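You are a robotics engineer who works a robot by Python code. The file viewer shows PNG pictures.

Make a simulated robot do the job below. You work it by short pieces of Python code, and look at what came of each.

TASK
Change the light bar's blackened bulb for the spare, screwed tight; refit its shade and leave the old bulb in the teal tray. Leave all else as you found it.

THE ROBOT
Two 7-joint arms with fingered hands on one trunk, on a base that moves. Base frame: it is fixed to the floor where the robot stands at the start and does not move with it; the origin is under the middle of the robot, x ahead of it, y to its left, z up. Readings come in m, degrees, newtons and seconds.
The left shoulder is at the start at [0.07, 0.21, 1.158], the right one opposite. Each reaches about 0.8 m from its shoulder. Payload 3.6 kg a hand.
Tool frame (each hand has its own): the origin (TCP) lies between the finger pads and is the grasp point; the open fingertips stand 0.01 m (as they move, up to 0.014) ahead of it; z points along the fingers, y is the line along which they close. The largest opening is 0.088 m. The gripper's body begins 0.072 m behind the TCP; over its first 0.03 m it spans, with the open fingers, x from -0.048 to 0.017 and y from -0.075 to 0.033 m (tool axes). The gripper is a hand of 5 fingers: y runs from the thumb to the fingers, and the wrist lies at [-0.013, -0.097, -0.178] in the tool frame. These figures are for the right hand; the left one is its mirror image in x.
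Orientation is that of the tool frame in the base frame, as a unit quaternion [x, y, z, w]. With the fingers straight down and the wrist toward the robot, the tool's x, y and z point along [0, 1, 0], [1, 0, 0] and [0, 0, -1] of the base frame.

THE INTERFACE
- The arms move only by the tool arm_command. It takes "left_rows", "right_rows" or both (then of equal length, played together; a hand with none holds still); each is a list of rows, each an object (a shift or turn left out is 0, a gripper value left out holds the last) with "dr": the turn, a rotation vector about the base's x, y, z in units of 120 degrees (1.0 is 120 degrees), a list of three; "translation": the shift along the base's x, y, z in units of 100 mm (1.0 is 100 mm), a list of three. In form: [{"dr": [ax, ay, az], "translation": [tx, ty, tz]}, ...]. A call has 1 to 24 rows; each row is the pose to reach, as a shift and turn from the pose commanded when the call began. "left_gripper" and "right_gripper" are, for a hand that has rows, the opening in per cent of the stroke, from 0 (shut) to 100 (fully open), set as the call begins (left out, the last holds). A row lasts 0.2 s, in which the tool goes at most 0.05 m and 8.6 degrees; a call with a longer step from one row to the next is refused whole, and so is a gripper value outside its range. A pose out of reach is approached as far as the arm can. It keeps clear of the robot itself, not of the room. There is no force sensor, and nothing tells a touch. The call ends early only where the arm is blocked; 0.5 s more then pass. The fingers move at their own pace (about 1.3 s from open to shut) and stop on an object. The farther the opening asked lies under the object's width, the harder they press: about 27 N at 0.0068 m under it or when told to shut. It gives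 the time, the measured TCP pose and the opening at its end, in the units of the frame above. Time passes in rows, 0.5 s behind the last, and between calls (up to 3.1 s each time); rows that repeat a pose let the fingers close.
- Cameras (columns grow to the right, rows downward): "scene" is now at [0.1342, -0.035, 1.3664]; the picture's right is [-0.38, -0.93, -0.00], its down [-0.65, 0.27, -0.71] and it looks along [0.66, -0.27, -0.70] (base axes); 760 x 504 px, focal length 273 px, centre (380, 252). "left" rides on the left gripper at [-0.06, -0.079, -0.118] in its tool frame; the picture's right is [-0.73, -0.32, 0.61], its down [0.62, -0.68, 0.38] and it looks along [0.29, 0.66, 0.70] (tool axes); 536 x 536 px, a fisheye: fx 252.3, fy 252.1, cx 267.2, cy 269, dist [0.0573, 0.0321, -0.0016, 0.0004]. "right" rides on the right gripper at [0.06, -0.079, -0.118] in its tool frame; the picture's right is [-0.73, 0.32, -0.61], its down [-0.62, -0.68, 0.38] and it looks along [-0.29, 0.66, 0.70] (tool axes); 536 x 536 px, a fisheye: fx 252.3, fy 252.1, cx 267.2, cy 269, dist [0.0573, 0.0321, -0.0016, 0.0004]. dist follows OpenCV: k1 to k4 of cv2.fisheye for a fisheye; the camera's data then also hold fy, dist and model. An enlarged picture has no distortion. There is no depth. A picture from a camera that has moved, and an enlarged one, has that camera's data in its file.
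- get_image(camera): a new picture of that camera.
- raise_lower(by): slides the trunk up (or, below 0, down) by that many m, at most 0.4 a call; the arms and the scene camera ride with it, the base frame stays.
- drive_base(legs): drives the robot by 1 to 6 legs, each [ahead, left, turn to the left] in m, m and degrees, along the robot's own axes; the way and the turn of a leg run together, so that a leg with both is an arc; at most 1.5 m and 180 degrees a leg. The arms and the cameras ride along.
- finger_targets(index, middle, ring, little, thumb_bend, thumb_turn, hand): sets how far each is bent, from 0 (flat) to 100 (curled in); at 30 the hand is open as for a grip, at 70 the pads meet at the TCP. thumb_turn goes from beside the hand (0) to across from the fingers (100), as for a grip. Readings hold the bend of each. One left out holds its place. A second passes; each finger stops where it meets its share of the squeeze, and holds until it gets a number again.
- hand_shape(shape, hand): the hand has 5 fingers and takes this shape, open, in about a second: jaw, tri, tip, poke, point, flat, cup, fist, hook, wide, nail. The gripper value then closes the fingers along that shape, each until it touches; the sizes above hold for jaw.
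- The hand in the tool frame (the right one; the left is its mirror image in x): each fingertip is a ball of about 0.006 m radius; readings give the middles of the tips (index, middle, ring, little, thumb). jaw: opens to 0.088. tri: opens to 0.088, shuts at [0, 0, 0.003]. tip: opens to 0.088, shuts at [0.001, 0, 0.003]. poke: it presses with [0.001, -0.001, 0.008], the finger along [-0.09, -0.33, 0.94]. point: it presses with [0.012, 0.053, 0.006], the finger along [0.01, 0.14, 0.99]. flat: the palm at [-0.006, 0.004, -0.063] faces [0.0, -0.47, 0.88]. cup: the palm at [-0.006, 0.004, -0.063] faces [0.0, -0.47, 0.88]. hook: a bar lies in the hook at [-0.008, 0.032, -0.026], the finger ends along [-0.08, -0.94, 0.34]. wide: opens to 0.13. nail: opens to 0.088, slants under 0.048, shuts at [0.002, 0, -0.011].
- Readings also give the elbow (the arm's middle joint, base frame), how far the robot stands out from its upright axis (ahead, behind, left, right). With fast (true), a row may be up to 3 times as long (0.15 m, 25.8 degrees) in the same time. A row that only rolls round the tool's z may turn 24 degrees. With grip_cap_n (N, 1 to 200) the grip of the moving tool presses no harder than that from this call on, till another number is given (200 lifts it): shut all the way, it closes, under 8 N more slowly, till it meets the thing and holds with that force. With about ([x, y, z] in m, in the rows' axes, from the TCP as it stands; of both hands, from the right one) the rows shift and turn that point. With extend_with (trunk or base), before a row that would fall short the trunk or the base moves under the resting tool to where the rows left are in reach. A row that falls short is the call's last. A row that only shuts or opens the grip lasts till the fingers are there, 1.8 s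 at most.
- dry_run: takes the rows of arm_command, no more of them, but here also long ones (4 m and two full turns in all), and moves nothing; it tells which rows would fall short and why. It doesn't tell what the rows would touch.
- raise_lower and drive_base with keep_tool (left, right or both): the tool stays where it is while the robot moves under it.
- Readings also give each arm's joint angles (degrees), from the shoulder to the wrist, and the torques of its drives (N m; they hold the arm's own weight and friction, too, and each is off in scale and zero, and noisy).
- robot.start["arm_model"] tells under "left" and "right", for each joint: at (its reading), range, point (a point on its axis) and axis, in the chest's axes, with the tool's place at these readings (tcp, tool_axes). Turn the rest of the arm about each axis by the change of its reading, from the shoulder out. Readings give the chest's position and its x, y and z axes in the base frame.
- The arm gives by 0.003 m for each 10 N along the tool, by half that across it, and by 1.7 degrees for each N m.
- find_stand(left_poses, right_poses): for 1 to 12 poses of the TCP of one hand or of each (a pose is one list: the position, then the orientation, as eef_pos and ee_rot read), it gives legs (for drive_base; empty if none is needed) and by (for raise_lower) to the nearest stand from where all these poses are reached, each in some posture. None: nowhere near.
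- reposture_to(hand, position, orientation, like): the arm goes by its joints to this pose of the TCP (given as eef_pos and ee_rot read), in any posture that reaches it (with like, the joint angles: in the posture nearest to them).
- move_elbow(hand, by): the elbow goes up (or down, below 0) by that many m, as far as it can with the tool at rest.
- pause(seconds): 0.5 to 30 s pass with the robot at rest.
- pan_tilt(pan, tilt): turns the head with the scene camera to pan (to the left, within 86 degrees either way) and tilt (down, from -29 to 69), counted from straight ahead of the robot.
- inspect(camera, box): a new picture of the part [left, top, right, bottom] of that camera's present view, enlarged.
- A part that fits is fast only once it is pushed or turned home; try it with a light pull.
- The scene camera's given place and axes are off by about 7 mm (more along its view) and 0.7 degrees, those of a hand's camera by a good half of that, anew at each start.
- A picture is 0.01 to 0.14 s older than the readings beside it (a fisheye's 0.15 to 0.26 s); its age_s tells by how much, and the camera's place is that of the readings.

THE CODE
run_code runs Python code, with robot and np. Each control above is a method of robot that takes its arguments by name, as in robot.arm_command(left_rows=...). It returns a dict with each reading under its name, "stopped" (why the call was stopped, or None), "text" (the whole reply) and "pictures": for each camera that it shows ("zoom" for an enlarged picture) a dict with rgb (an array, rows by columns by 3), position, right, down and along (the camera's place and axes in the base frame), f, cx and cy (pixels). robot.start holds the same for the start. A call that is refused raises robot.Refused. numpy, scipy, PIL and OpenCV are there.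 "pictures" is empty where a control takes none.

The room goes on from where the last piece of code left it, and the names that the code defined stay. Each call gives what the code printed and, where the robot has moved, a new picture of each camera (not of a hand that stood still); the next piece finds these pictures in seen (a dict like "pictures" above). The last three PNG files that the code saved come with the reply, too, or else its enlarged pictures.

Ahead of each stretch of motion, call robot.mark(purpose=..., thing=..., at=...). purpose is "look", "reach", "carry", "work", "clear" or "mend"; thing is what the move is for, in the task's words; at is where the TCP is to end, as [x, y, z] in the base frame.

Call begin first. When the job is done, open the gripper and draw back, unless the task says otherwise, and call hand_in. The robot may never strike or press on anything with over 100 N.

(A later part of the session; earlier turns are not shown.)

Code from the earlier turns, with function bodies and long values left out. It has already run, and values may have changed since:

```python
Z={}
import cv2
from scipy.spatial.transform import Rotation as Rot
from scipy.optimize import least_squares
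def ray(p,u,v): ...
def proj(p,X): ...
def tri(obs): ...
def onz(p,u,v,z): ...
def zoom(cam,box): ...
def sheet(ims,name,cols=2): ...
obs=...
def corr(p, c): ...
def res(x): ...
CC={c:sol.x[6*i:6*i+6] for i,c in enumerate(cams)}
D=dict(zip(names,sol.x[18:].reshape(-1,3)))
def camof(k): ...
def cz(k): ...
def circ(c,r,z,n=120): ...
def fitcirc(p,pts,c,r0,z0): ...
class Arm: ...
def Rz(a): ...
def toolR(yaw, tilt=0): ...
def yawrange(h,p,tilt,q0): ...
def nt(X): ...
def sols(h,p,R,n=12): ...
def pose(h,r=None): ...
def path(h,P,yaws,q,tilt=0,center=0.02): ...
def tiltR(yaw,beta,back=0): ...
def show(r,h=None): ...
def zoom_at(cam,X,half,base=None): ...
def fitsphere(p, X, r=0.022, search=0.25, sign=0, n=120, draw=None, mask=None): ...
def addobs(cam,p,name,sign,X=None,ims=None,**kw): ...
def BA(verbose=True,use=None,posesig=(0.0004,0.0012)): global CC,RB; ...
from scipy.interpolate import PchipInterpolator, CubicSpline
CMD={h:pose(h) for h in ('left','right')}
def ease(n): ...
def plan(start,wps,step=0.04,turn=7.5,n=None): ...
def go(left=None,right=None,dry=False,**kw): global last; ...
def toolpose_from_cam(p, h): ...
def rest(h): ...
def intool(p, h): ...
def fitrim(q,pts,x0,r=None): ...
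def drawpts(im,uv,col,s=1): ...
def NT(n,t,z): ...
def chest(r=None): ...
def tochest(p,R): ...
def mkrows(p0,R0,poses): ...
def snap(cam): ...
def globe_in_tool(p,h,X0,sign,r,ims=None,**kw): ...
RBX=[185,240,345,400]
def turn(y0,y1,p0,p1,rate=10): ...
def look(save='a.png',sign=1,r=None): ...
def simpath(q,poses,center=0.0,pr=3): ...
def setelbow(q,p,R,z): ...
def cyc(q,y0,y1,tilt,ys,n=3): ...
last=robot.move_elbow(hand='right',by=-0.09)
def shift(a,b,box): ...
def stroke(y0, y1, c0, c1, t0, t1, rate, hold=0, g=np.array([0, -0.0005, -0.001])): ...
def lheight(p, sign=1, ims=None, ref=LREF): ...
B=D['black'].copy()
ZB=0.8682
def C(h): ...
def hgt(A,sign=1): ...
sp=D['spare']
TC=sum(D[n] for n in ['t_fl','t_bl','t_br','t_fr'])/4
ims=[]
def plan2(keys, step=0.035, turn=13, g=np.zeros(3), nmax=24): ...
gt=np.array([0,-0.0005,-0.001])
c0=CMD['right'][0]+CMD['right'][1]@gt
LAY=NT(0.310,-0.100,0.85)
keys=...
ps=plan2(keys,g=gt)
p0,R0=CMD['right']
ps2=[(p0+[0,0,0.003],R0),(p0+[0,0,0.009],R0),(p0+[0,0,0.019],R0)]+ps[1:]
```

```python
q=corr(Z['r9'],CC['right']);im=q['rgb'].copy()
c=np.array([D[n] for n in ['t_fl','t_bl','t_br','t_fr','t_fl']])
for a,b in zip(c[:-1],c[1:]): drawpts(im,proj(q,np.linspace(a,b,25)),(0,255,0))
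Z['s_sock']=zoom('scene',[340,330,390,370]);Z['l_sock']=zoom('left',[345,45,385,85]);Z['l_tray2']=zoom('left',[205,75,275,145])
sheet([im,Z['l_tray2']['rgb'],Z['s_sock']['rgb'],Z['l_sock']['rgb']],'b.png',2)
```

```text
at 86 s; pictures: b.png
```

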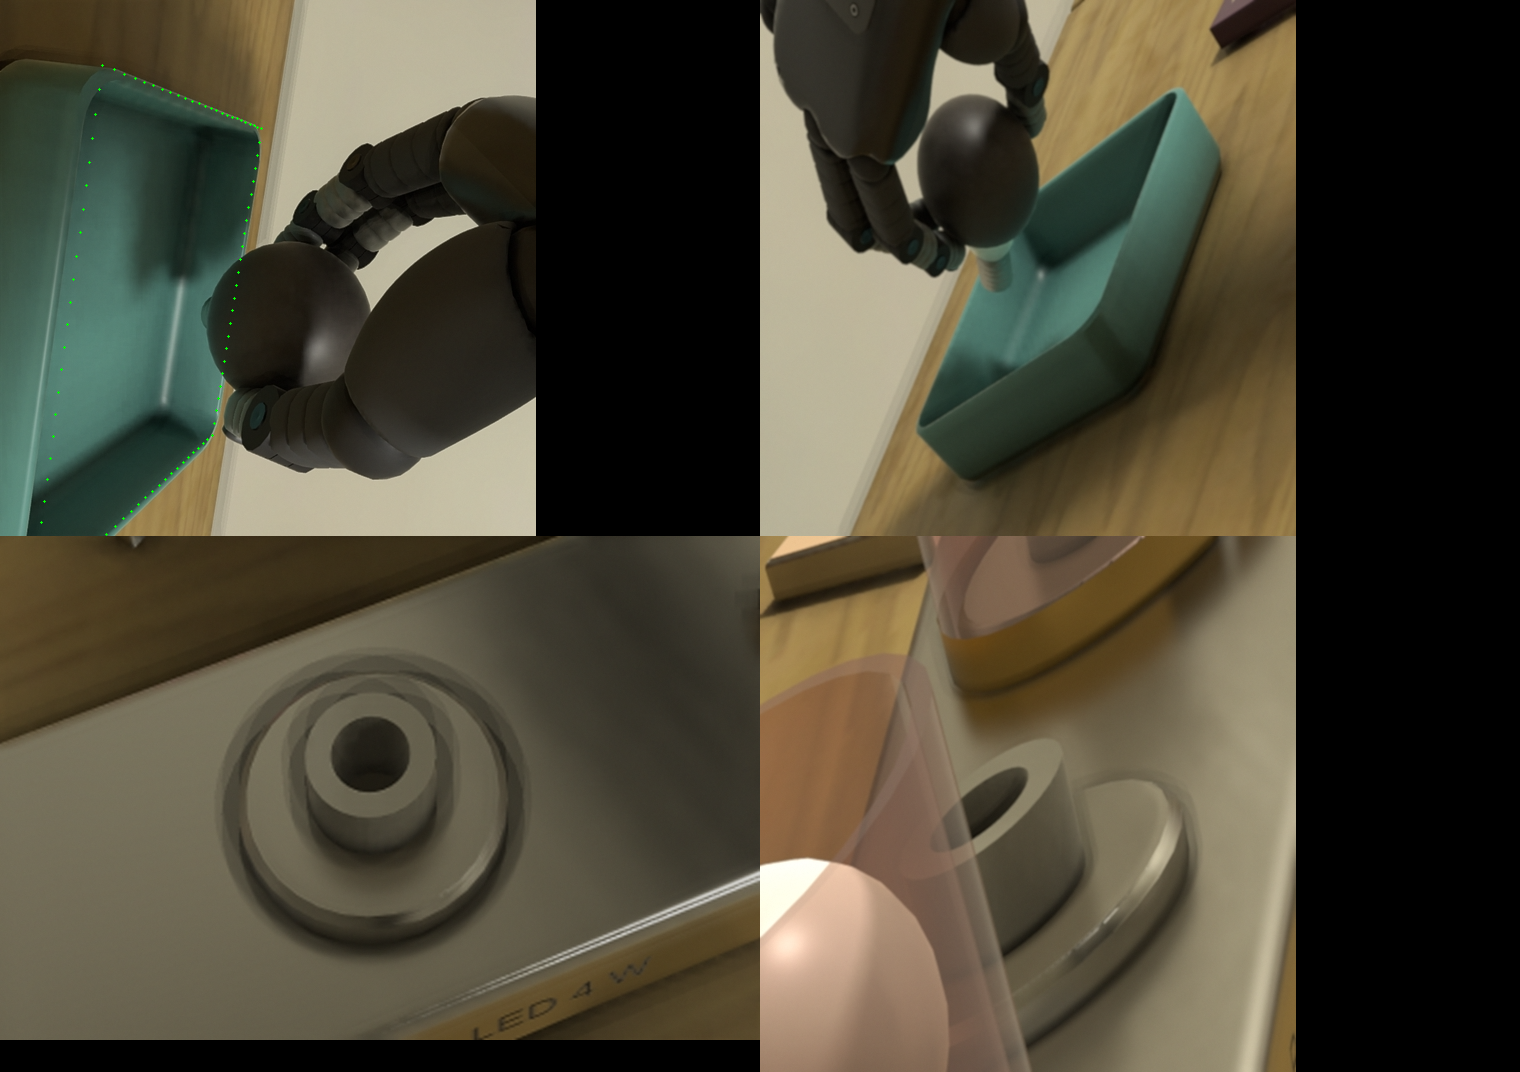

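```python
pp,RR=rest('right')
ims=[]
g,f=globe_in_tool(Z['r9'],'right',[0.0005,-0.002,-0.0006],1,RB[1],ims);gc=pp+RR@g;print(g*1000,gc,nt(gc))
ql=corr(Z['l_tray2'],CC['left']);qr=corr(Z['r9'],CC['right'])
print('globe in left',proj(ql,gc))
T,e=tri([(ql,235,286),(qr,216,313)]);print(T,nt(T),e,np.linalg.norm(T-gc),RR.T@(T-gc)/np.linalg.norm(T-gc))
Te=gc+RR@np.array([0,0.342,0.94])*0.053;print('expected',Te,proj(ql,Te),proj(qr,Te))
```

```text
[ 1.2807 -2.7924 -0.9024] [ 0.877  -0.4366  0.8487] [ 0.3097 -0.1032  0.8487]
globe in left [[226.415  176.0417]]
[ 0.9097 -0.4662  0.8112] [ 0.3518 -0.1162  0.8112] [1.3, 1.3] 0.057892897594112945 [-0.02    0.3569  0.9341]
expected [ 0.906  -0.4635  0.8134] [[240.3778 280.1952]] [[220.2845 314.4374]]
at 86 s; pictures: none, as the robot has not moved
```

```python
p0,R0=CMD['right']
zh=R0[:,2].copy();zh[2]=0;zh/=np.linalg.norm(zh)
ps=[(p0+[0,0,-dz]-zh*b,R0) for dz,b in ((0.006,0),(0.014,0),(0.020,0),(0.025,0.003),(0.030,0.006),(0.035,0.008),(0.038,0.009))]
go(right=ps,right_gripper=0,grip_cap_n=6)
pp,RR=rest('right')
a=zoom('right',[150,180,370,400]);ims=[]
g,f=globe_in_tool(a,'right',[0.001,-0.002,-0.001],1,RB[1],ims);gc=pp+RR@g;print(g*1000,gc,nt(gc))
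b=zoom('left',[205,75,275,145])
sheet([ims[0],b['rgb']],'a.png')
```

```text
right rows 7 at [ 0.8765 -0.4263  0.8103] err mm [ 0.2 -0.4 -1. ] rot err [-0.04  0.1   0.06] w 0.0358
   q [64.6, 16.8, -105.5, 38.5, 11.8, -18.8, 33.7] tq [15.71, 0.03, 3.26, -1.03, -0.15, -0.02, 0.13] bend [56.0, 58.0, 100.0, 100.0, 51.0, 100.0]
[ 2.6569 -3.8923 -0.9051] [ 0.873  -0.4267  0.8105] [ 0.3018 -0.0959  0.8105]
at 88 s; pictures: scene, right, a.png
```

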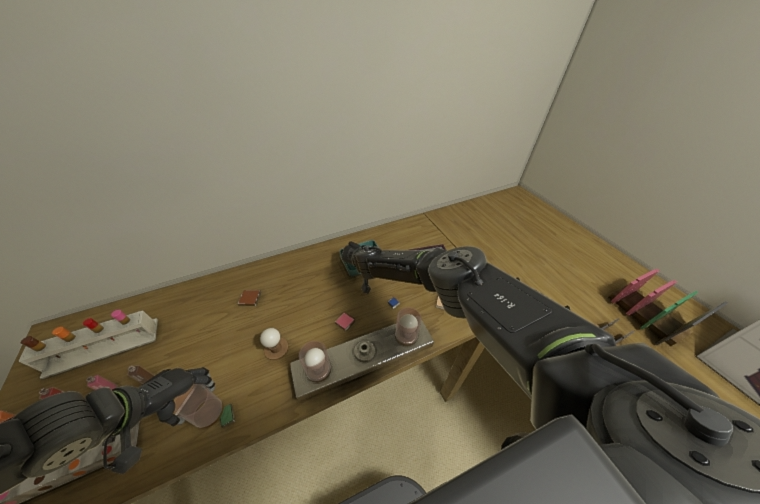

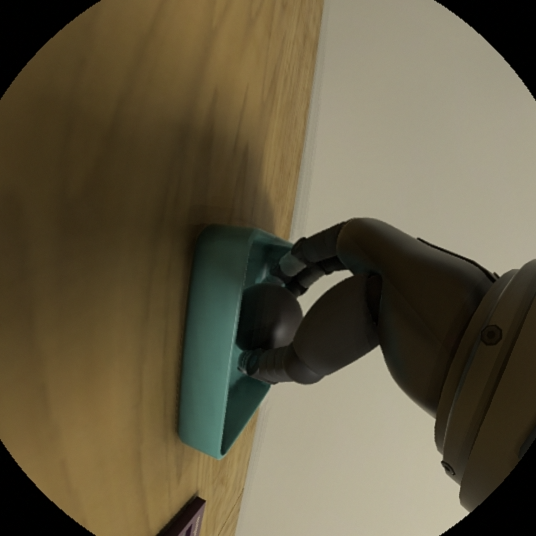

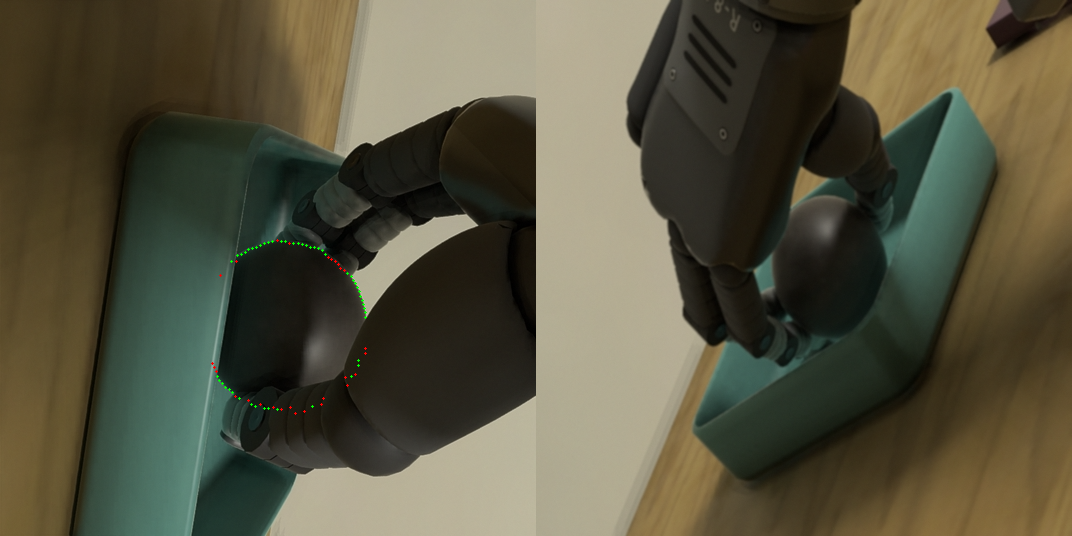

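```python
p0,R0=CMD['right']
SP=D['spare'].copy();TS=10
keys=[(p0,20,0,45),(p0+[0,0,0.03]-0.010*zh,20,0,44),(NT(0.25,-0.03,0.90),20,3,28),(NT(0.14,0.15,0.925),20,9,5),(SP+[0,0,0.062],20,TS,0)]
ps=plan2(keys,step=0.036,turn=7)
print(len(ps));q=simpath(np.radians(last['right_joint angles']),ps,pr=3)
# later stages, to see the joints
GS=np.array([0,-0.0005,-0.001])
k2=[(SP,20,TS,0),(SP+[0,0,0.04],22,TS,0),(NT(0.10,0.13,0.93),70,TS,0),(NT(0.03,0.02,0.93),140,TS,0),(C(0.035),165,TS,0)]
q=simpath(q,plan2([keys[-1],k2[0]]),pr=0);print('carry');q=simpath(q,plan2(k2),pr=2);print('stroke')
q=simpath(q,stroke(165,-35,C(0.008),C(0.007),TS,TS,10),pr=2)
r=go(right=ps,dry=True)
if 'every row' in r['text']:
    robot.mark(purpose='clear',thing='the old bulb',at=[float(x) for x in keys[1][0]])
    go(right=[CMD['right']],right_gripper=64)
    a=zoom('right',[150,180,370,400]);b=zoom('left',[205,75,275,145])
    robot.mark(purpose='reach',thing='the spare bulb',at=[float(x) for x in SP])
    go(right=ps)
    c=zoom('scene',[330,225,400,290])
    sheet([a['rgb'],b['rgb'],c['rgb']],'a.png',3)
```

```text
14
20 True [  66.   18. -106.   42.   13.  -20.   33.] dq 4.0 elbow z -0.129
20 True [  81.   27. -112.   69.   42.  -32.   22.] dq 15.0 elbow z -0.055
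20 True [  86.   24. -111.   77.   61.  -40.   20.] dq 4.0 elbow z -0.031
20 True [  86.   17. -107.   80.   69.  -47.   26.] dq 3.0 elbow z -0.03
20 True [  82.    8. -106.   77.   70.  -48.   33.] dq 3.0 elbow z -0.05
carry
20 True [  76.    5. -108.   69.   67.  -43.   32.] dq 1.0 elbow z -0.084
27 True [  81.    8. -106.   75.   74.  -46.   23.] dq 8.0 elbow z -0.057
53 True [  81.   16. -101.   77.   94.  -50.  -20.] dq 24.0 elbow z -0.049
80 True [ 80.  20. -96.  75. 106. -62. -56.] dq 15.0 elbow z -0.056
104 True [ 79.  24. -95.  78. 109. -73. -81.] dq 12.0 elbow z -0.057
129 True [  81.   27.  -99.   84.  111.  -80. -102.] dq 10.0 elbow z -0.046
153 True [  89.   28. -112.   91.  113.  -80. -121.] dq 9.0 elbow z -0.016
165 True [  89.   27. -115.   94.  110.  -80. -130.] dq 2.0 elbow z -0.018
stroke
162 True [  86.   26. -116.   91.  109.  -78. -129.] dq 3.0 elbow z -0.034
145 True [  85.   29. -115.   91.  112.  -73. -117.] dq 7.0 elbow z -0.036
125 True [  84.   33. -115.   93.  113.  -65. -101.] dq 8.0 elbow z -0.037
105 True [  85.   37. -115.   97.  112.  -55.  -84.] dq 9.0 elbow z -0.035
85 True [  86.   41. -118.  101.  108.  -45.  -63.] dq 11.0 elbow z -0.028
65 True [  90.   42. -123.  107.   97.  -34.  -36.] dq 15.0 elbow z -0.015
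45 True [  93.   43. -128.  112.   75.  -29.    3.] dq 21.0 elbow z -0.006
25 True [  87.   46. -121.  116.   53.  -38.   38.] dq 15.0 elbow z -0.026
5 True [  81.   47. -115.  120.   41.  -51.   63.] dq 12.0 elbow z -0.047
-15 True [  77.   45. -111.  121.   36.  -64.   84.] dq 10.0 elbow z -0.063
-32 True [  74.   42. -107.  121.   36.  -76.  100.] dq 7.0 elbow z -0.076
every row is in reach
right rows 1 at [ 0.8763 -0.4269  0.8108] err mm [ 0.  -1.  -0.5] rot err [-0.04  0.1   0.06] w 0.0578
   q [64.5, 17.1, -105.4, 39.1, 11.5, -19.0, 33.8] tq [15.79, 0.78, 3.54, -0.61, -0.23, -0.07, 0.11] bend [44.0, 45.0, 95.0, 97.0, 43.0, 100.0]
right rows 14 at [ 0.8228 -0.0719  0.9003] err mm [-1.   0.1 -0.6] rot err [ 0.09  0.06 -0.23] w 0.0578
   q [80.9, 7.0, -105.9, 76.3, 69.2, -47.9, 34.5] tq [14.87, -1.2, 5.61, -0.39, -0.18, 0.43, 0.09] bend [44.0, 45.0, 95.0, 97.0, 43.0, 100.0]
at 93 s; pictures: scene, right
```

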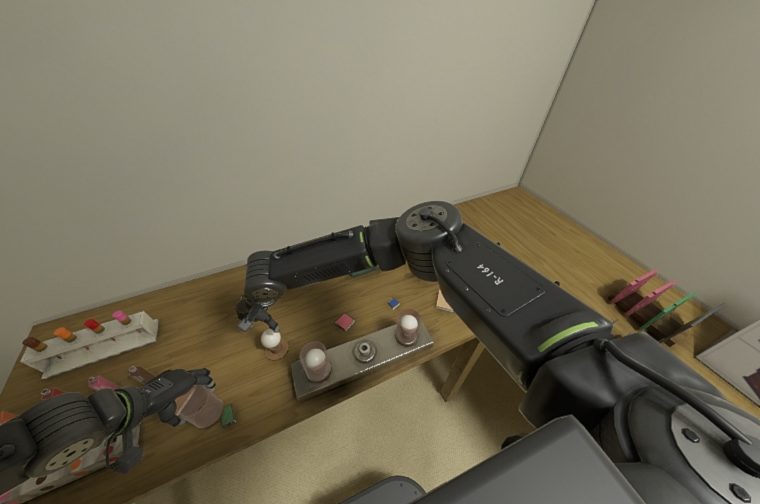

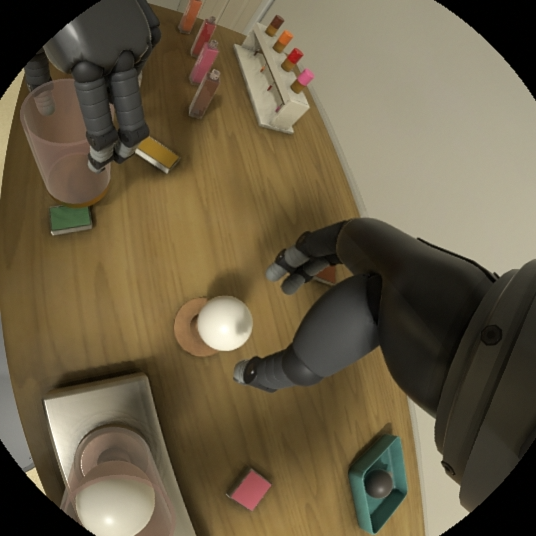

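```python
ims=[]
p=zoom_at('right',D['spare'],50);addobs('right',p,'spare',-1,ims=ims)
BA()
SP=D['spare'].copy();pp,RR=rest('right')
g,f=globe_in_tool(p,'right',RR.T@(SP-pp),-1,RB[0]);print('direct',pp+RR@g,'tcp',pp,'cmd',CMD['right'][0])
Z['r_shade']=zoom('right',[10,60,170,220]);ims.append(Z['r_shade']['rgb'])
ims.append(zoom('left',[205,75,275,145])['rgb'])
sheet(ims,'b.png',3)
R=toolR(20,TS)
go(right=plan(CMD['right'],[(SP-R@GS+[0.0004,0,0.0002],R)],step=0.022),right_gripper=72)
a=zoom('right',RBX);ims=[]
g,f=globe_in_tool(a,'right',GS,-1,RB[0],ims);print('globe in tool',g*1000)
ims.append(zoom('left',[215,140,315,240])['rgb']);sheet(ims,'a.png')
```

```text
right spare [271.8 252. ] pred [283.4 250.8] n 120 r 0.0223
cost 55.40912427161913 radii [0.0224 0.0222]
scene [ 2.1398 -1.2414 -9.5749 -6.7384  5.6525 -6.9438] [1.9    2.1854 1.4827 3.19   2.9419 1.851 ]
right [-3.9737 -1.124   1.2868 -1.0763 -0.5581 -2.8446] [0.7668 0.4946 1.1063 1.5844 1.5567 1.2433]
left [-1.6029 -0.2602 -1.7974 -7.7281 -4.7065 -0.4991] [0.9693 0.6806 0.9923 1.641  1.9654 1.2458]
L [ 0.6882 -0.1079  0.8687] [0.3066 0.3002 1.2661]
R [ 0.5917 -0.3166  0.8686] [0.2888 0.2897 1.2708]
black [ 0.6398 -0.2122  0.8688] [0.2496 0.261  1.2736]
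spare [ 0.8236 -0.0718  0.8388] [0.387  0.4236 1.3203]
direct [ 0.8229 -0.0713  0.8373] tcp [ 0.8229 -0.0738  0.901 ] cmd [ 0.8238 -0.072   0.9009]
right rows 5 at [ 0.8231 -0.0709  0.8368] err mm [-1.2  0.8 -1.2] rot err [ 0.01  0.13 -0.06] w 0.065
   q [73.4, 4.0, -107.4, 67.4, 65.8, -42.6, 31.8] tq [14.61, -1.93, 4.93, -0.08, -0.16, 0.41, 0.09] bend [41.0, 41.0, 95.0, 97.0, 40.0, 99.0]
globe in tool [ 0.0527 -0.8765 -0.0888]
at 94 s; pictures: scene, right, b.png, a.png
```

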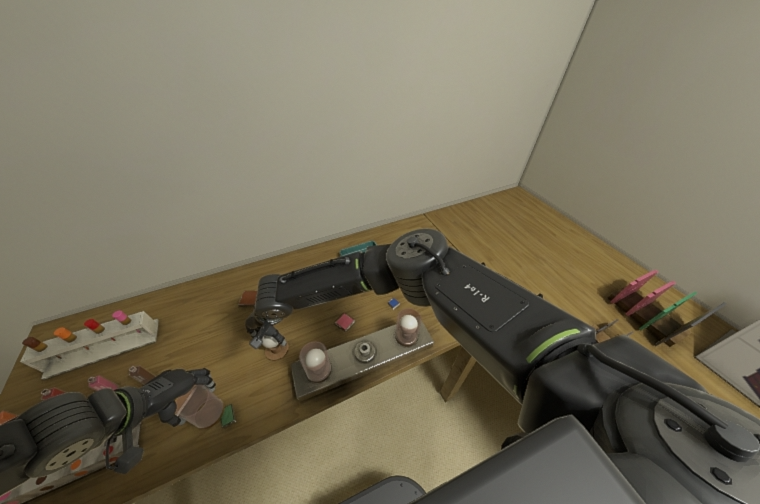

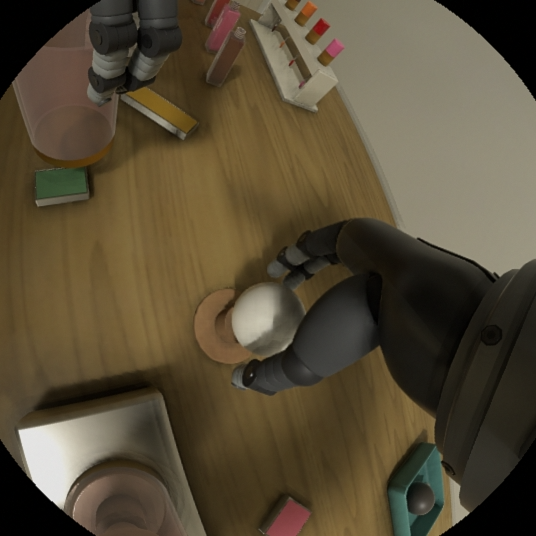

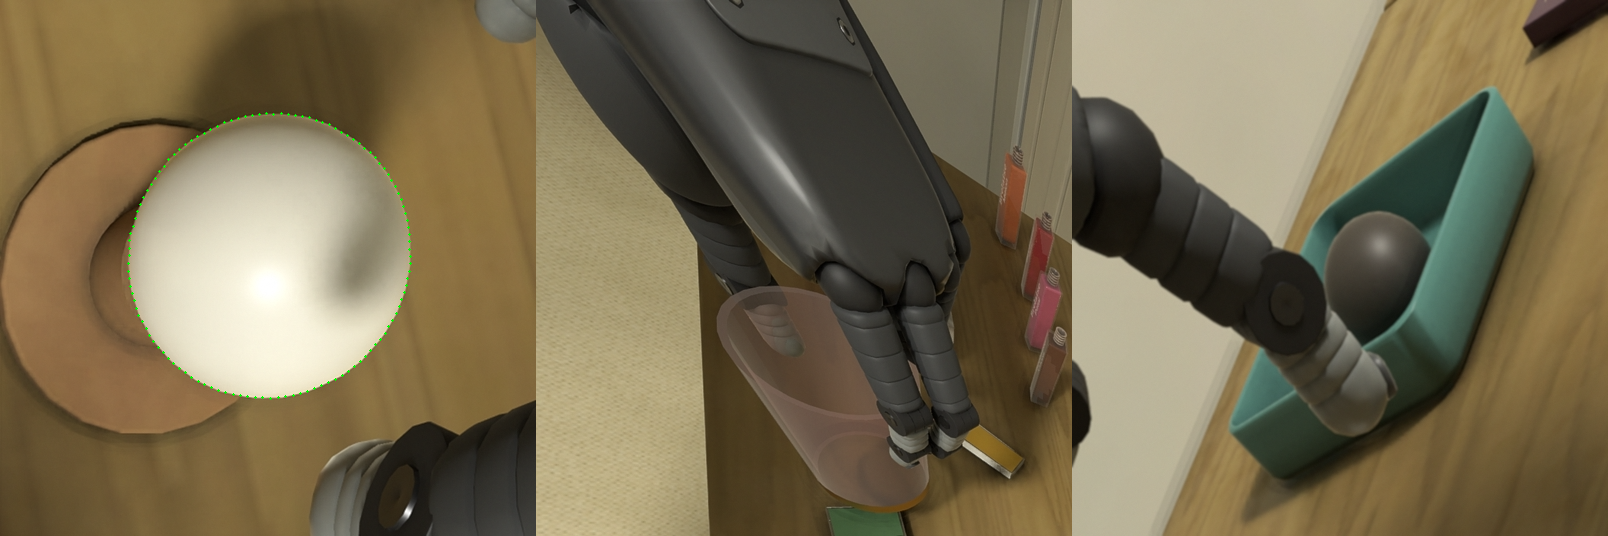

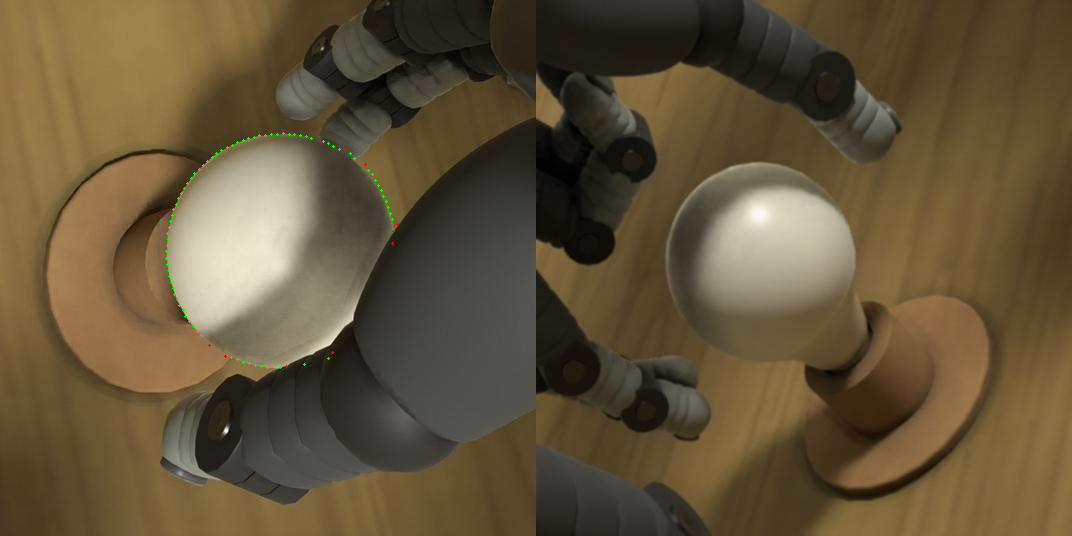

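```python
LSB=[205,120,315,240]
LS0=zoom('left',LSB)
go(right=[CMD['right']],right_gripper=0,grip_cap_n=12)
LS1=zoom('left',LSB)
robot.mark(purpose='carry',thing='the spare bulb to the socket',at=[float(x) for x in C(0.008)])
p0,R0=CMD['right']
go(right=[(p0+[0,0,z],R0) for z in (0,0.002,0.008,0.017,0.027,0.034)])
LS2=zoom('left',LSB)
a=zoom('right',RBX);ims=[];RS2=a
g,f=globe_in_tool(a,'right',GS,-1,RB[0],ims);print('globe in tool',g*1000)
sheet([ims[0],LS1['rgb'],LS2['rgb']],'a.png',3)
```

```text
right rows 1 at [ 0.8233 -0.0709  0.8369] err mm [-1.   0.8 -1.1] rot err [ 0.09  0.06 -0.23] w 0.0341
   q [73.4, 4.0, -107.4, 67.5, 65.7, -42.6, 31.9] tq [15.1, -1.38, 5.0, 0.24, -0.1, 0.36, 0.08] bend [55.0, 56.0, 97.0, 98.0, 51.0, 100.0]
right rows 6 at [ 0.8248 -0.0716  0.872 ] err mm [0.5 0.1 0. ] rot err [ 0.09  0.06 -0.23] w 0.0332
   q [77.8, 5.6, -107.1, 72.6, 67.6, -45.2, 33.8] tq [15.72, -1.62, 5.72, -0.19, -0.06, 0.35, 0.02] bend [56.0, 57.0, 100.0, 100.0, 53.0, 100.0]
globe in tool [-0.0532 -2.6661 -2.0965]
at 98 s; pictures: scene, right, a.png
```

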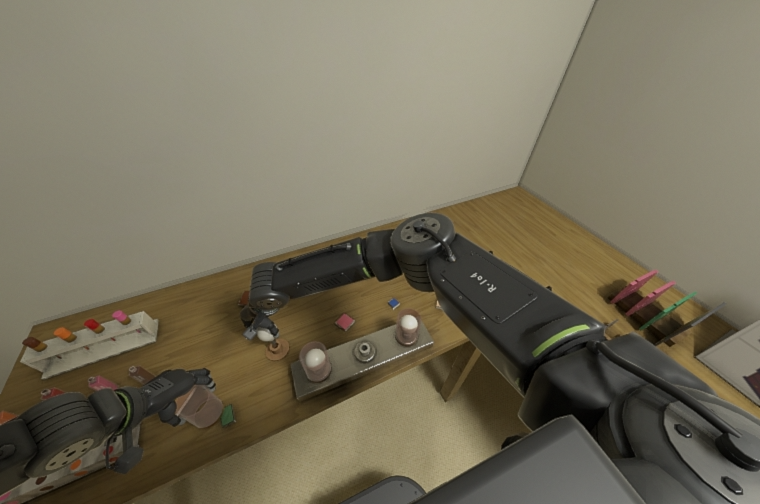

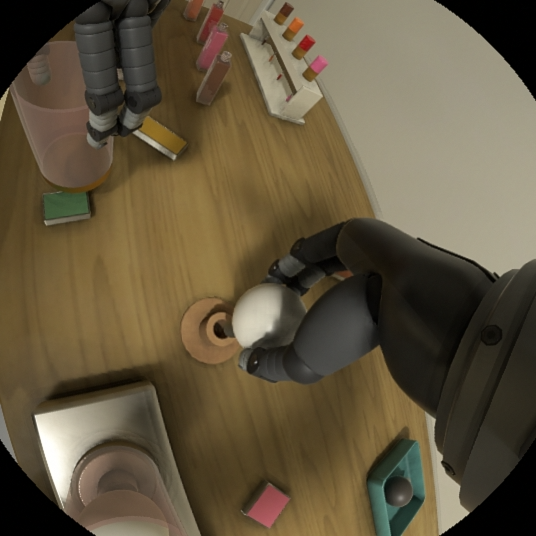

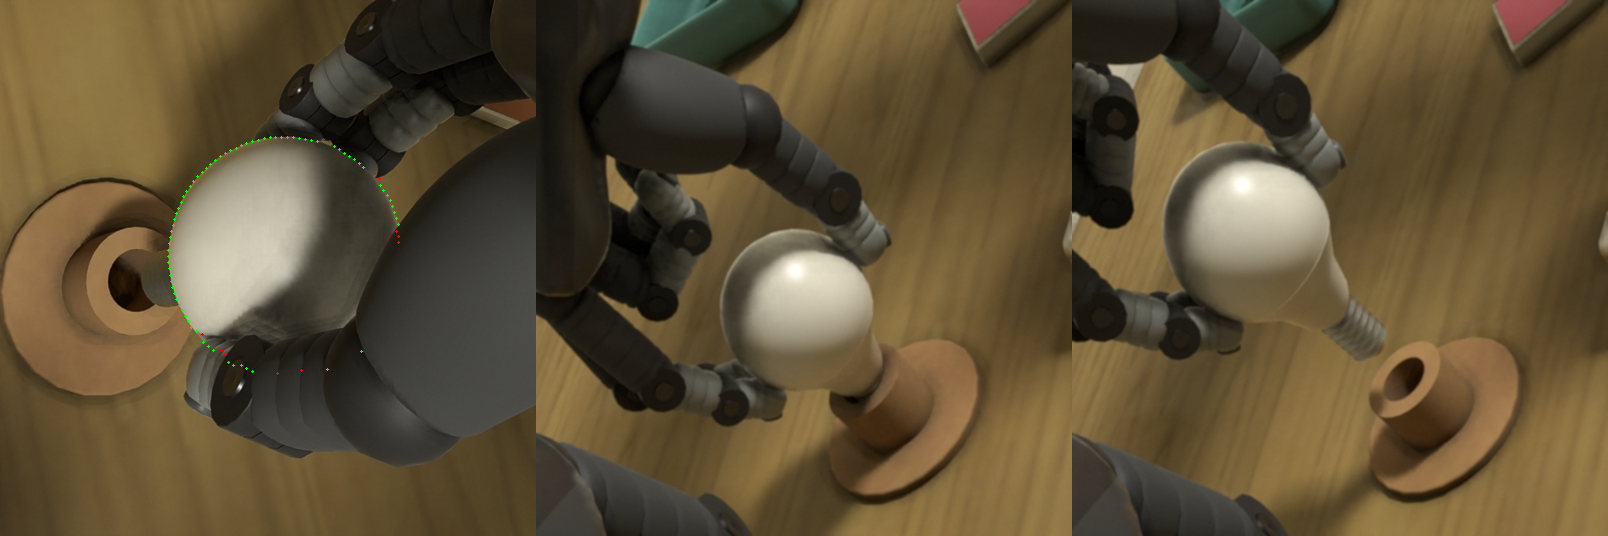

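```python
pp,RR=rest('right');gc=pp+RR@g
Lc=zoom('left',[228,150,298,220]);Rc=zoom('right',[205,298,255,348]);Sc=zoom('scene',[245,315,295,365])
def gam(p,k=0.7): return np.clip((p['rgb']/255.)**k*255,0,255).astype(np.uint8)
def overlay(p,cam,gc,ax,L=0.054,k=0.7,s=1.5):
    q=corr(p,CC[cam]);im=cv2.resize(gam(p,k),None,fx=s,fy=s,interpolation=cv2.INTER_CUBIC)
    e1=np.cross(ax,[0,1,0.1]);e1/=np.linalg.norm(e1);e2=np.cross(ax,e1);t=np.linspace(0,2*np.pi,40)[:,None]
    for l,r,col in ((L,0.007,(0,255,0)),(0.037,0.007,(0,255,255))):
        drawpts(im,proj(q,gc+ax*l+r*(np.cos(t)*e1+np.sin(t)*e2))+0.17,col,s)
    d=gc-q['position'];dist=np.linalg.norm(d);d/=dist;al=np.arcsin(RB[0]/dist);f1=np.cross(d,[0.3,.2,1]);f1/=np.linalg.norm(f1);f2=np.cross(d,f1);t=np.linspace(0,2*np.pi,70)[:,None]
    drawpts(im,proj(q,q['position']+np.cos(al)*d+np.sin(al)*(np.cos(t)*f1+np.sin(t)*f2))+0.17,(255,0,0),s)
    return im
ax=np.array([0,0,-1.])
sheet([overlay(Lc,'left',gc,ax),overlay(Rc,'right',gc,ax,k=0.55)],'a.png');sheet([overlay(Sc,'scene',gc,ax)],'b.png',1)
print(gc)
```

```text
[ 0.8231 -0.0725  0.8739]
at 98 s; pictures: a.png, b.png
```

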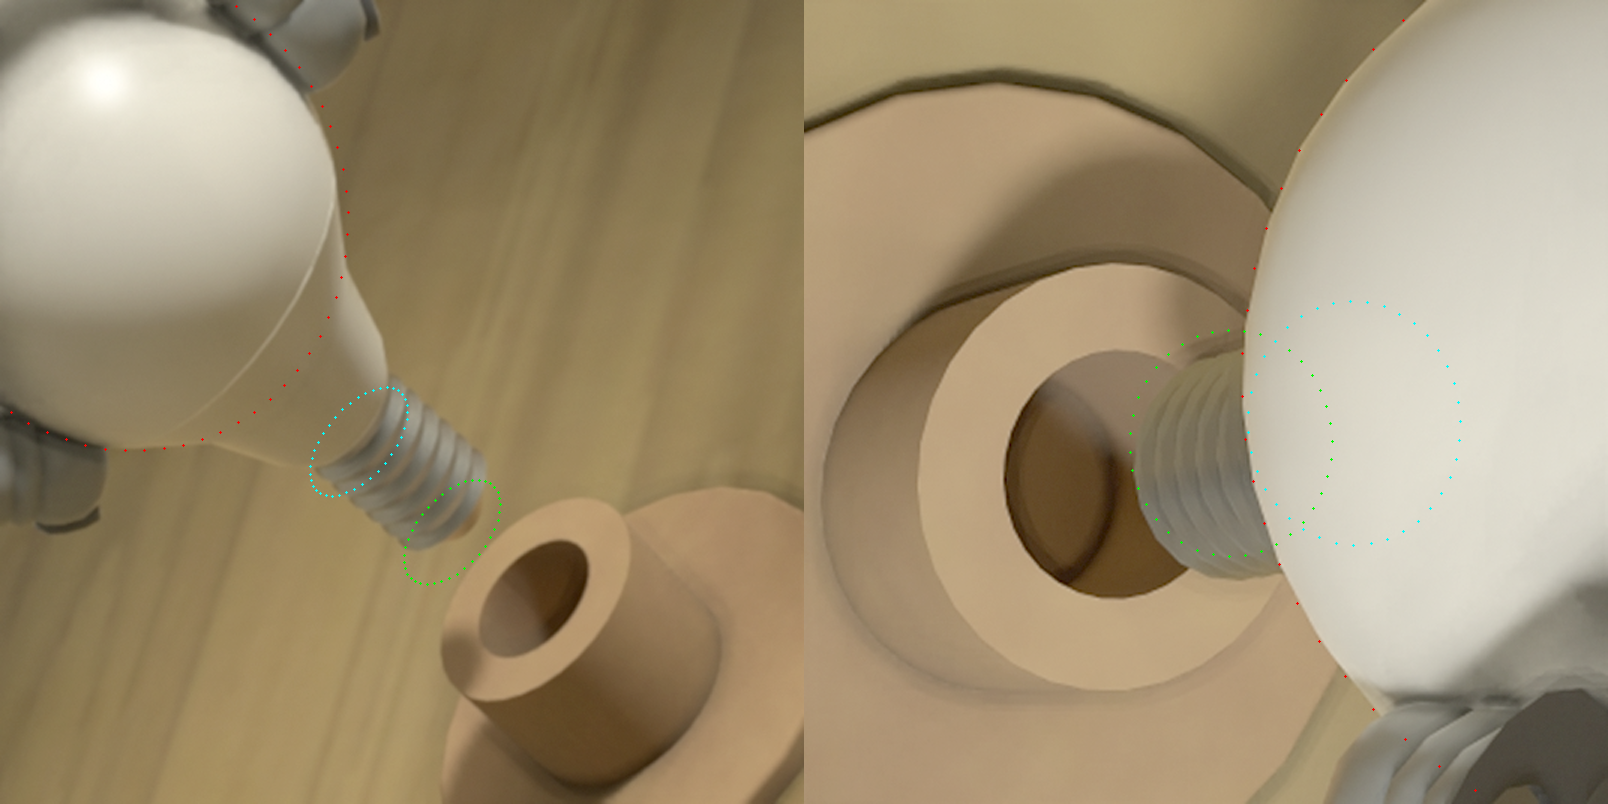

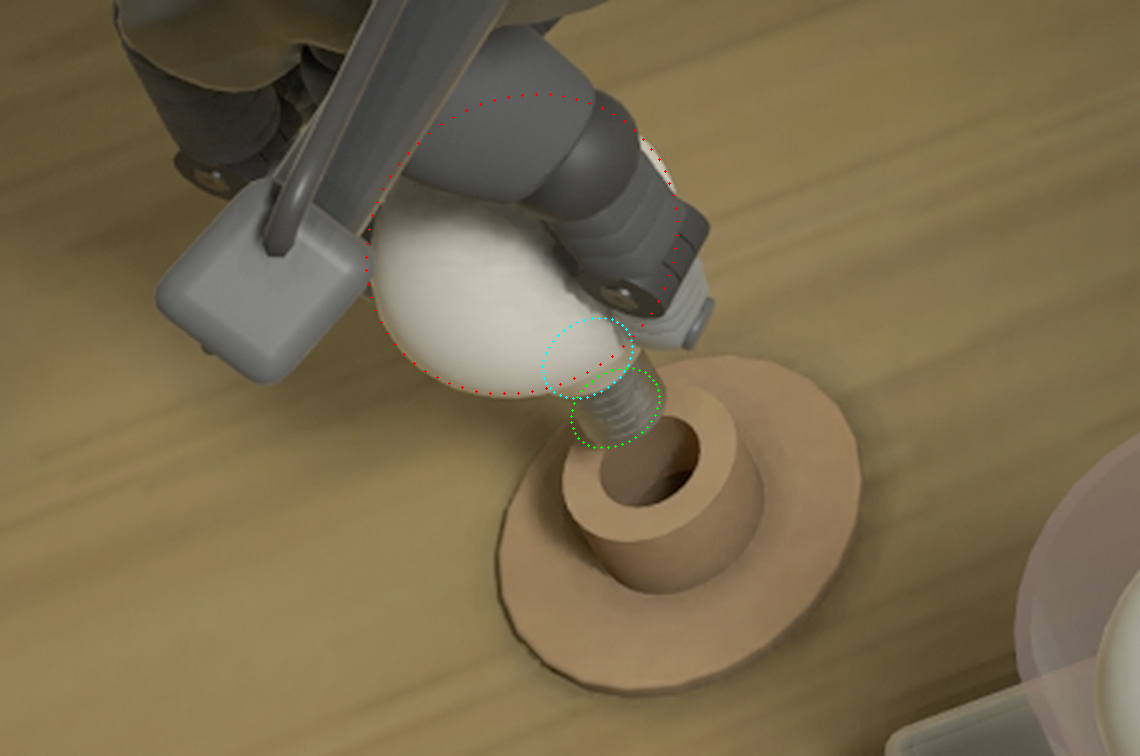

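```python
ql=corr(LS2,CC['left']);fl=fitsphere(ql,gc,sign=-1)
gl=ql['position']+fl['d']*((gc-ql['position'])@fl['d']);dl=gc-gl;print('left shift',dl*1000,fl['n'])
def shifted(p,cam,d):
    q=corr(p,CC[cam]);q['position']=q['position']+d;return q
qL=shifted(Lc,'left',dl);qR=corr(Rc,CC['right']);qS=corr(Sc,CC['scene'])
# silhouette points of the cap's lower end in the right picture
def ring(c,ax,r,n=200):
    e1=np.cross(ax,[0,1,0.1]);e1/=np.linalg.norm(e1);e2=np.cross(ax,e1);t=np.linspace(0,2*np.pi,n)[:,None]
    return c+r*(np.cos(t)*e1+np.sin(t)*e2)
ptsR=np.array([(1136-804,470),(1150-804,415),(1185-804,368),(1150-804,528),(1185-804,563),(1235-804,578)])/1.5
ptsL=np.array([(484,462),(478,500),(415,550),(440,543),(400,540)])/1.5
def f(x):
    a=np.array([x[0],x[1],-1]);a/=np.linalg.norm(a);rg=ring(gc+a*x[2],a,x[3],600);r=[]
    for q,pts in ((qR,ptsR),(qL,ptsL)):
        uv=proj(q,rg);r+=[np.linalg.norm(uv-p,axis=1).min() for p in pts]
    return r+[(x[3]-0.0068)/0.0002]
s=least_squares(f,[0,-0.02,0.052,0.0068],x_scale=[.02,.02,.001,.0003],diff_step=1e-2);print(s.x,np.round(s.fun,1))
ax=np.array([s.x[0],s.x[1],-1]);ax/=np.linalg.norm(ax);AXT=RR.T@ax;GT=g.copy();LC=s.x[2];print('tilt',np.degrees(np.arccos(-ax[2])),'axis in tool',AXT)
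sheet([overlay(Lc,'left',gc-dl,ax,LC),overlay(Rc,'right',gc,ax,LC,k=0.55)],'a.png');sheet([overlay(Sc,'scene',gc,ax,LC)],'b.png',1)
```

```text
left shift [ 0.5306 -1.1191  2.5975] 58
[-0.0158 -0.0226  0.0526  0.0071] [ 0.8  2.   0.9  2.4  0.4  1.8 10.4 12.5  2.9 12.1 14.   1.6]
tilt 1.5787896608847847 axis in tool [-0.0165  0.1495  0.9887]
at 98 s; pictures: a.png, b.png
```

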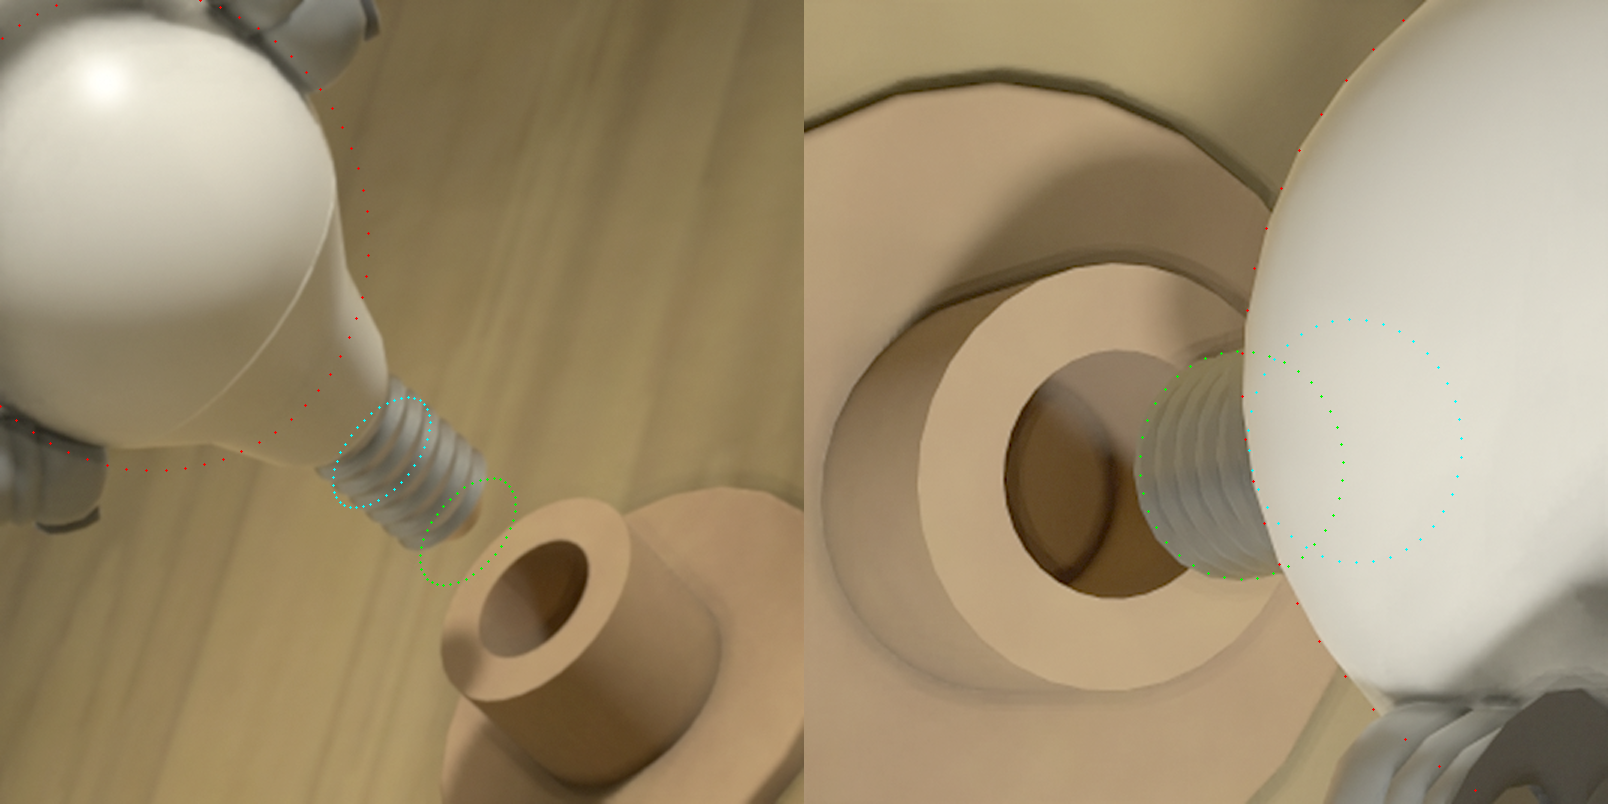

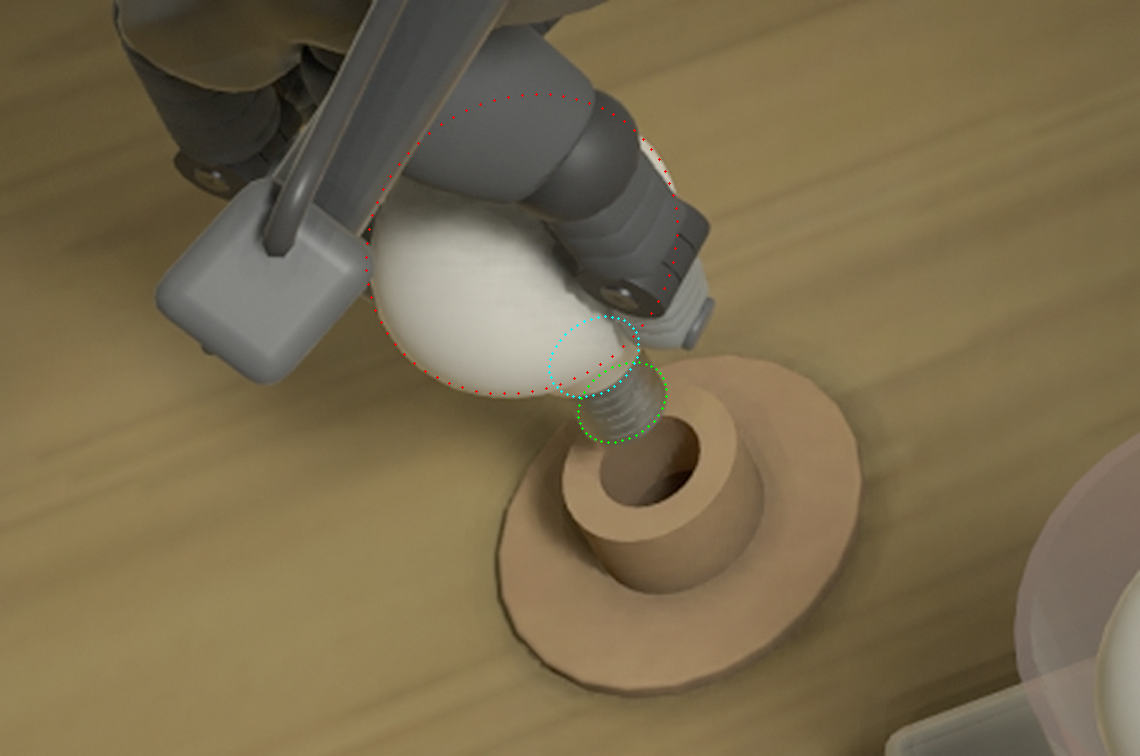

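```python
q0_=corr(Lc,CC['left']);uv=proj(q0_,gc)[0]+np.array([-13,-4])/1.5;o,d=ray(q0_,*uv);dl=gc-(o+d*((gc-o)@d));print(dl*1000)
qL=shifted(Lc,'left',dl)
s=least_squares(f,[0,-0.02,0.052,0.0068],x_scale=[.02,.02,.001,.0003],diff_step=1e-2);print(s.x,np.round(s.fun,1))
ax=np.array([s.x[0],s.x[1],-1]);ax/=np.linalg.norm(ax);AXT=RR.T@ax;LC=s.x[2];print('tilt',np.degrees(np.arccos(-ax[2])),'axis in tool',AXT)
# tool turn that stands the bulb upright
nom=toolR(0,TS).T@np.array([0,0,-1.]);FIX=Rot.align_vectors([nom],[AXT])[0].as_matrix()
def heldR(yaw): return toolR(yaw,TS)@FIX
print(heldR(165)@AXT)
B=D['black'].copy()
p0,R0=CMD['right'];c0=p0+R0@GT
HOV=0.8325+LC+0.006-ZB
keys=[(c0,20,TS,0),(NT(0.108,0.19,0.915),32,TS,0),(NT(0.10,0.10,0.94),75,TS,0),(NT(0.05,0.025,0.935),125,TS,0),(NT(0.004,0.002,0.915),160,TS,0),(C(HOV),165,TS,0)]
ps=plan2(keys,step=0.03,turn=11)
ps=[(p-R@(Rot.from_rotvec(Rot.from_matrix(FIX).as_rotvec()*min(1,(i+1)/5)).as_matrix())@GT,R@Rot.from_rotvec(Rot.from_matrix(FIX).as_rotvec()*min(1,(i+1)/5)).as_matrix()) for i,(p,R) in enumerate(ps)]
print(len(ps),HOV);print(np.array([nt(p) for p,R in ps]).round(3))
q=simpath(np.radians(last['right_joint angles']),ps,pr=2)
r=go(right=ps,dry=True)
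```

```text
[-0.761   0.1606 -1.0696]
[-0.045  -0.0098  0.0508  0.0066] [ 0.9  2.1  2.5  0.6  0.3  0.9  1.4  1.6  0.4  1.3  1.1 -1.1]
tilt 2.6367428490786424 axis in tool [0.0054 0.1266 0.992 ]
[ 0.  0. -1.]
16 0.02114871070852975
[[ 0.108  0.204  0.881]
 [ 0.109  0.197  0.904]
 [ 0.11   0.183  0.919]
 [ 0.109  0.16   0.928]
 [ 0.107  0.134  0.934]
 [ 0.102  0.11   0.937]
 [ 0.095  0.09   0.937]
 [ 0.085  0.071  0.937]
 [ 0.074  0.052  0.936]
 [ 0.061  0.036  0.934]
 [ 0.047  0.026  0.932]
 [ 0.03   0.017  0.929]
 [ 0.014  0.008  0.923]
 [ 0.003  0.002  0.914]
 [-0.002 -0.     0.896]
 [-0.002 -0.     0.887]]
22 True [  79.    7. -107.   74.   69.  -45.   31.] dq 3.0 elbow z -0.068
37 True [  82.   13. -104.   78.   82.  -44.    6.] dq 16.0 elbow z -0.049
60 True [ 80.  20. -98.  79.  99. -50. -32.] dq 19.0 elbow z -0.052
82 True [ 79.  24. -94.  77. 108. -62. -62.] dq 14.0 elbow z -0.058
104 True [ 78.  27. -94.  78. 112. -74. -85.] dq 10.0 elbow z -0.06
126 True [  81.   29.  -99.   82.  114.  -80. -103.] dq 9.0 elbow z -0.049
149 True [  88.   28. -112.   88.  117.  -80. -121.] dq 9.0 elbow z -0.018
164 True [  88.   26. -117.   90.  113.  -80. -132.] dq 4.0 elbow z -0.022
every row is in reach
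at 98 s; pictures: scene
```

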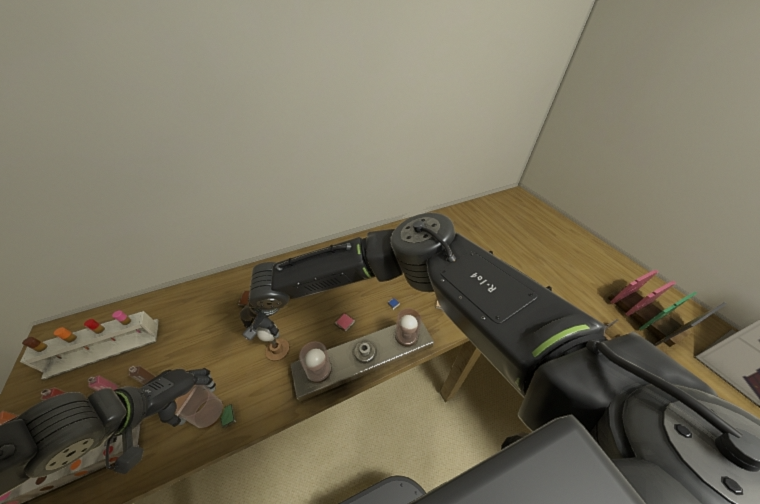

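```python
ps=[(p+[0,0,0.001],R) for p,R in ps]
go(right=ps,fast=True)
pp,RR=rest('right')
a=zoom('right',RBX);ims=[];g,f_=globe_in_tool(a,'right',GT,-1,RB[0],ims);print('globe in tool',g*1000,'was',GT*1000)
gc=pp+RR@GT;ax=RR@AXT;print(pp,gc,'cap',gc+ax*LC,'socket',B)
Lc=zoom('left',[345,40,385,80]);Rc=zoom('right',[205,298,255,348]);Sc=zoom('scene',[340,328,390,368])
def overlay2(p,cam,k=0.7,s=1.5):
    im=overlay(p,cam,gc,ax,LC,k,s);q=corr(p,CC[cam])
    drawpts(im,proj(q,circ(B,0.0075,0.8325,40))+.17,(255,0,255),s);drawpts(im,proj(q,circ(B,0.0125,0.8325,60))+.17,(255,0,255),s);return im
sheet([overlay2(Lc,'left'),overlay2(Rc,'right',0.6)],'a.png');sheet([overlay2(Sc,'scene')],'b.png',1)
```

```text
right rows 16 at [ 0.6365 -0.2109  0.8875] err mm [-1.   0.7 -0.4] rot err [-0.13  0.13 -0.37] w 0.0332
   q [85.8, 25.8, -115.1, 90.2, 110.4, -81.3, -131.5] tq [13.89, -0.6, 4.83, -0.41, 0.26, -0.24, 0.04] bend [56.0, 57.0, 100.0, 100.0, 54.0, 100.0]
globe in tool [-0.0372 -2.8763 -2.8009] was [-0.0532 -2.6661 -2.0965]
[ 0.6373 -0.2127  0.8883] [ 0.6397 -0.2133  0.8907] cap [ 0.6395 -0.2133  0.8398] socket [ 0.6398 -0.2122  0.8688]
at 103 s; pictures: scene, right, a.png, b.png
```

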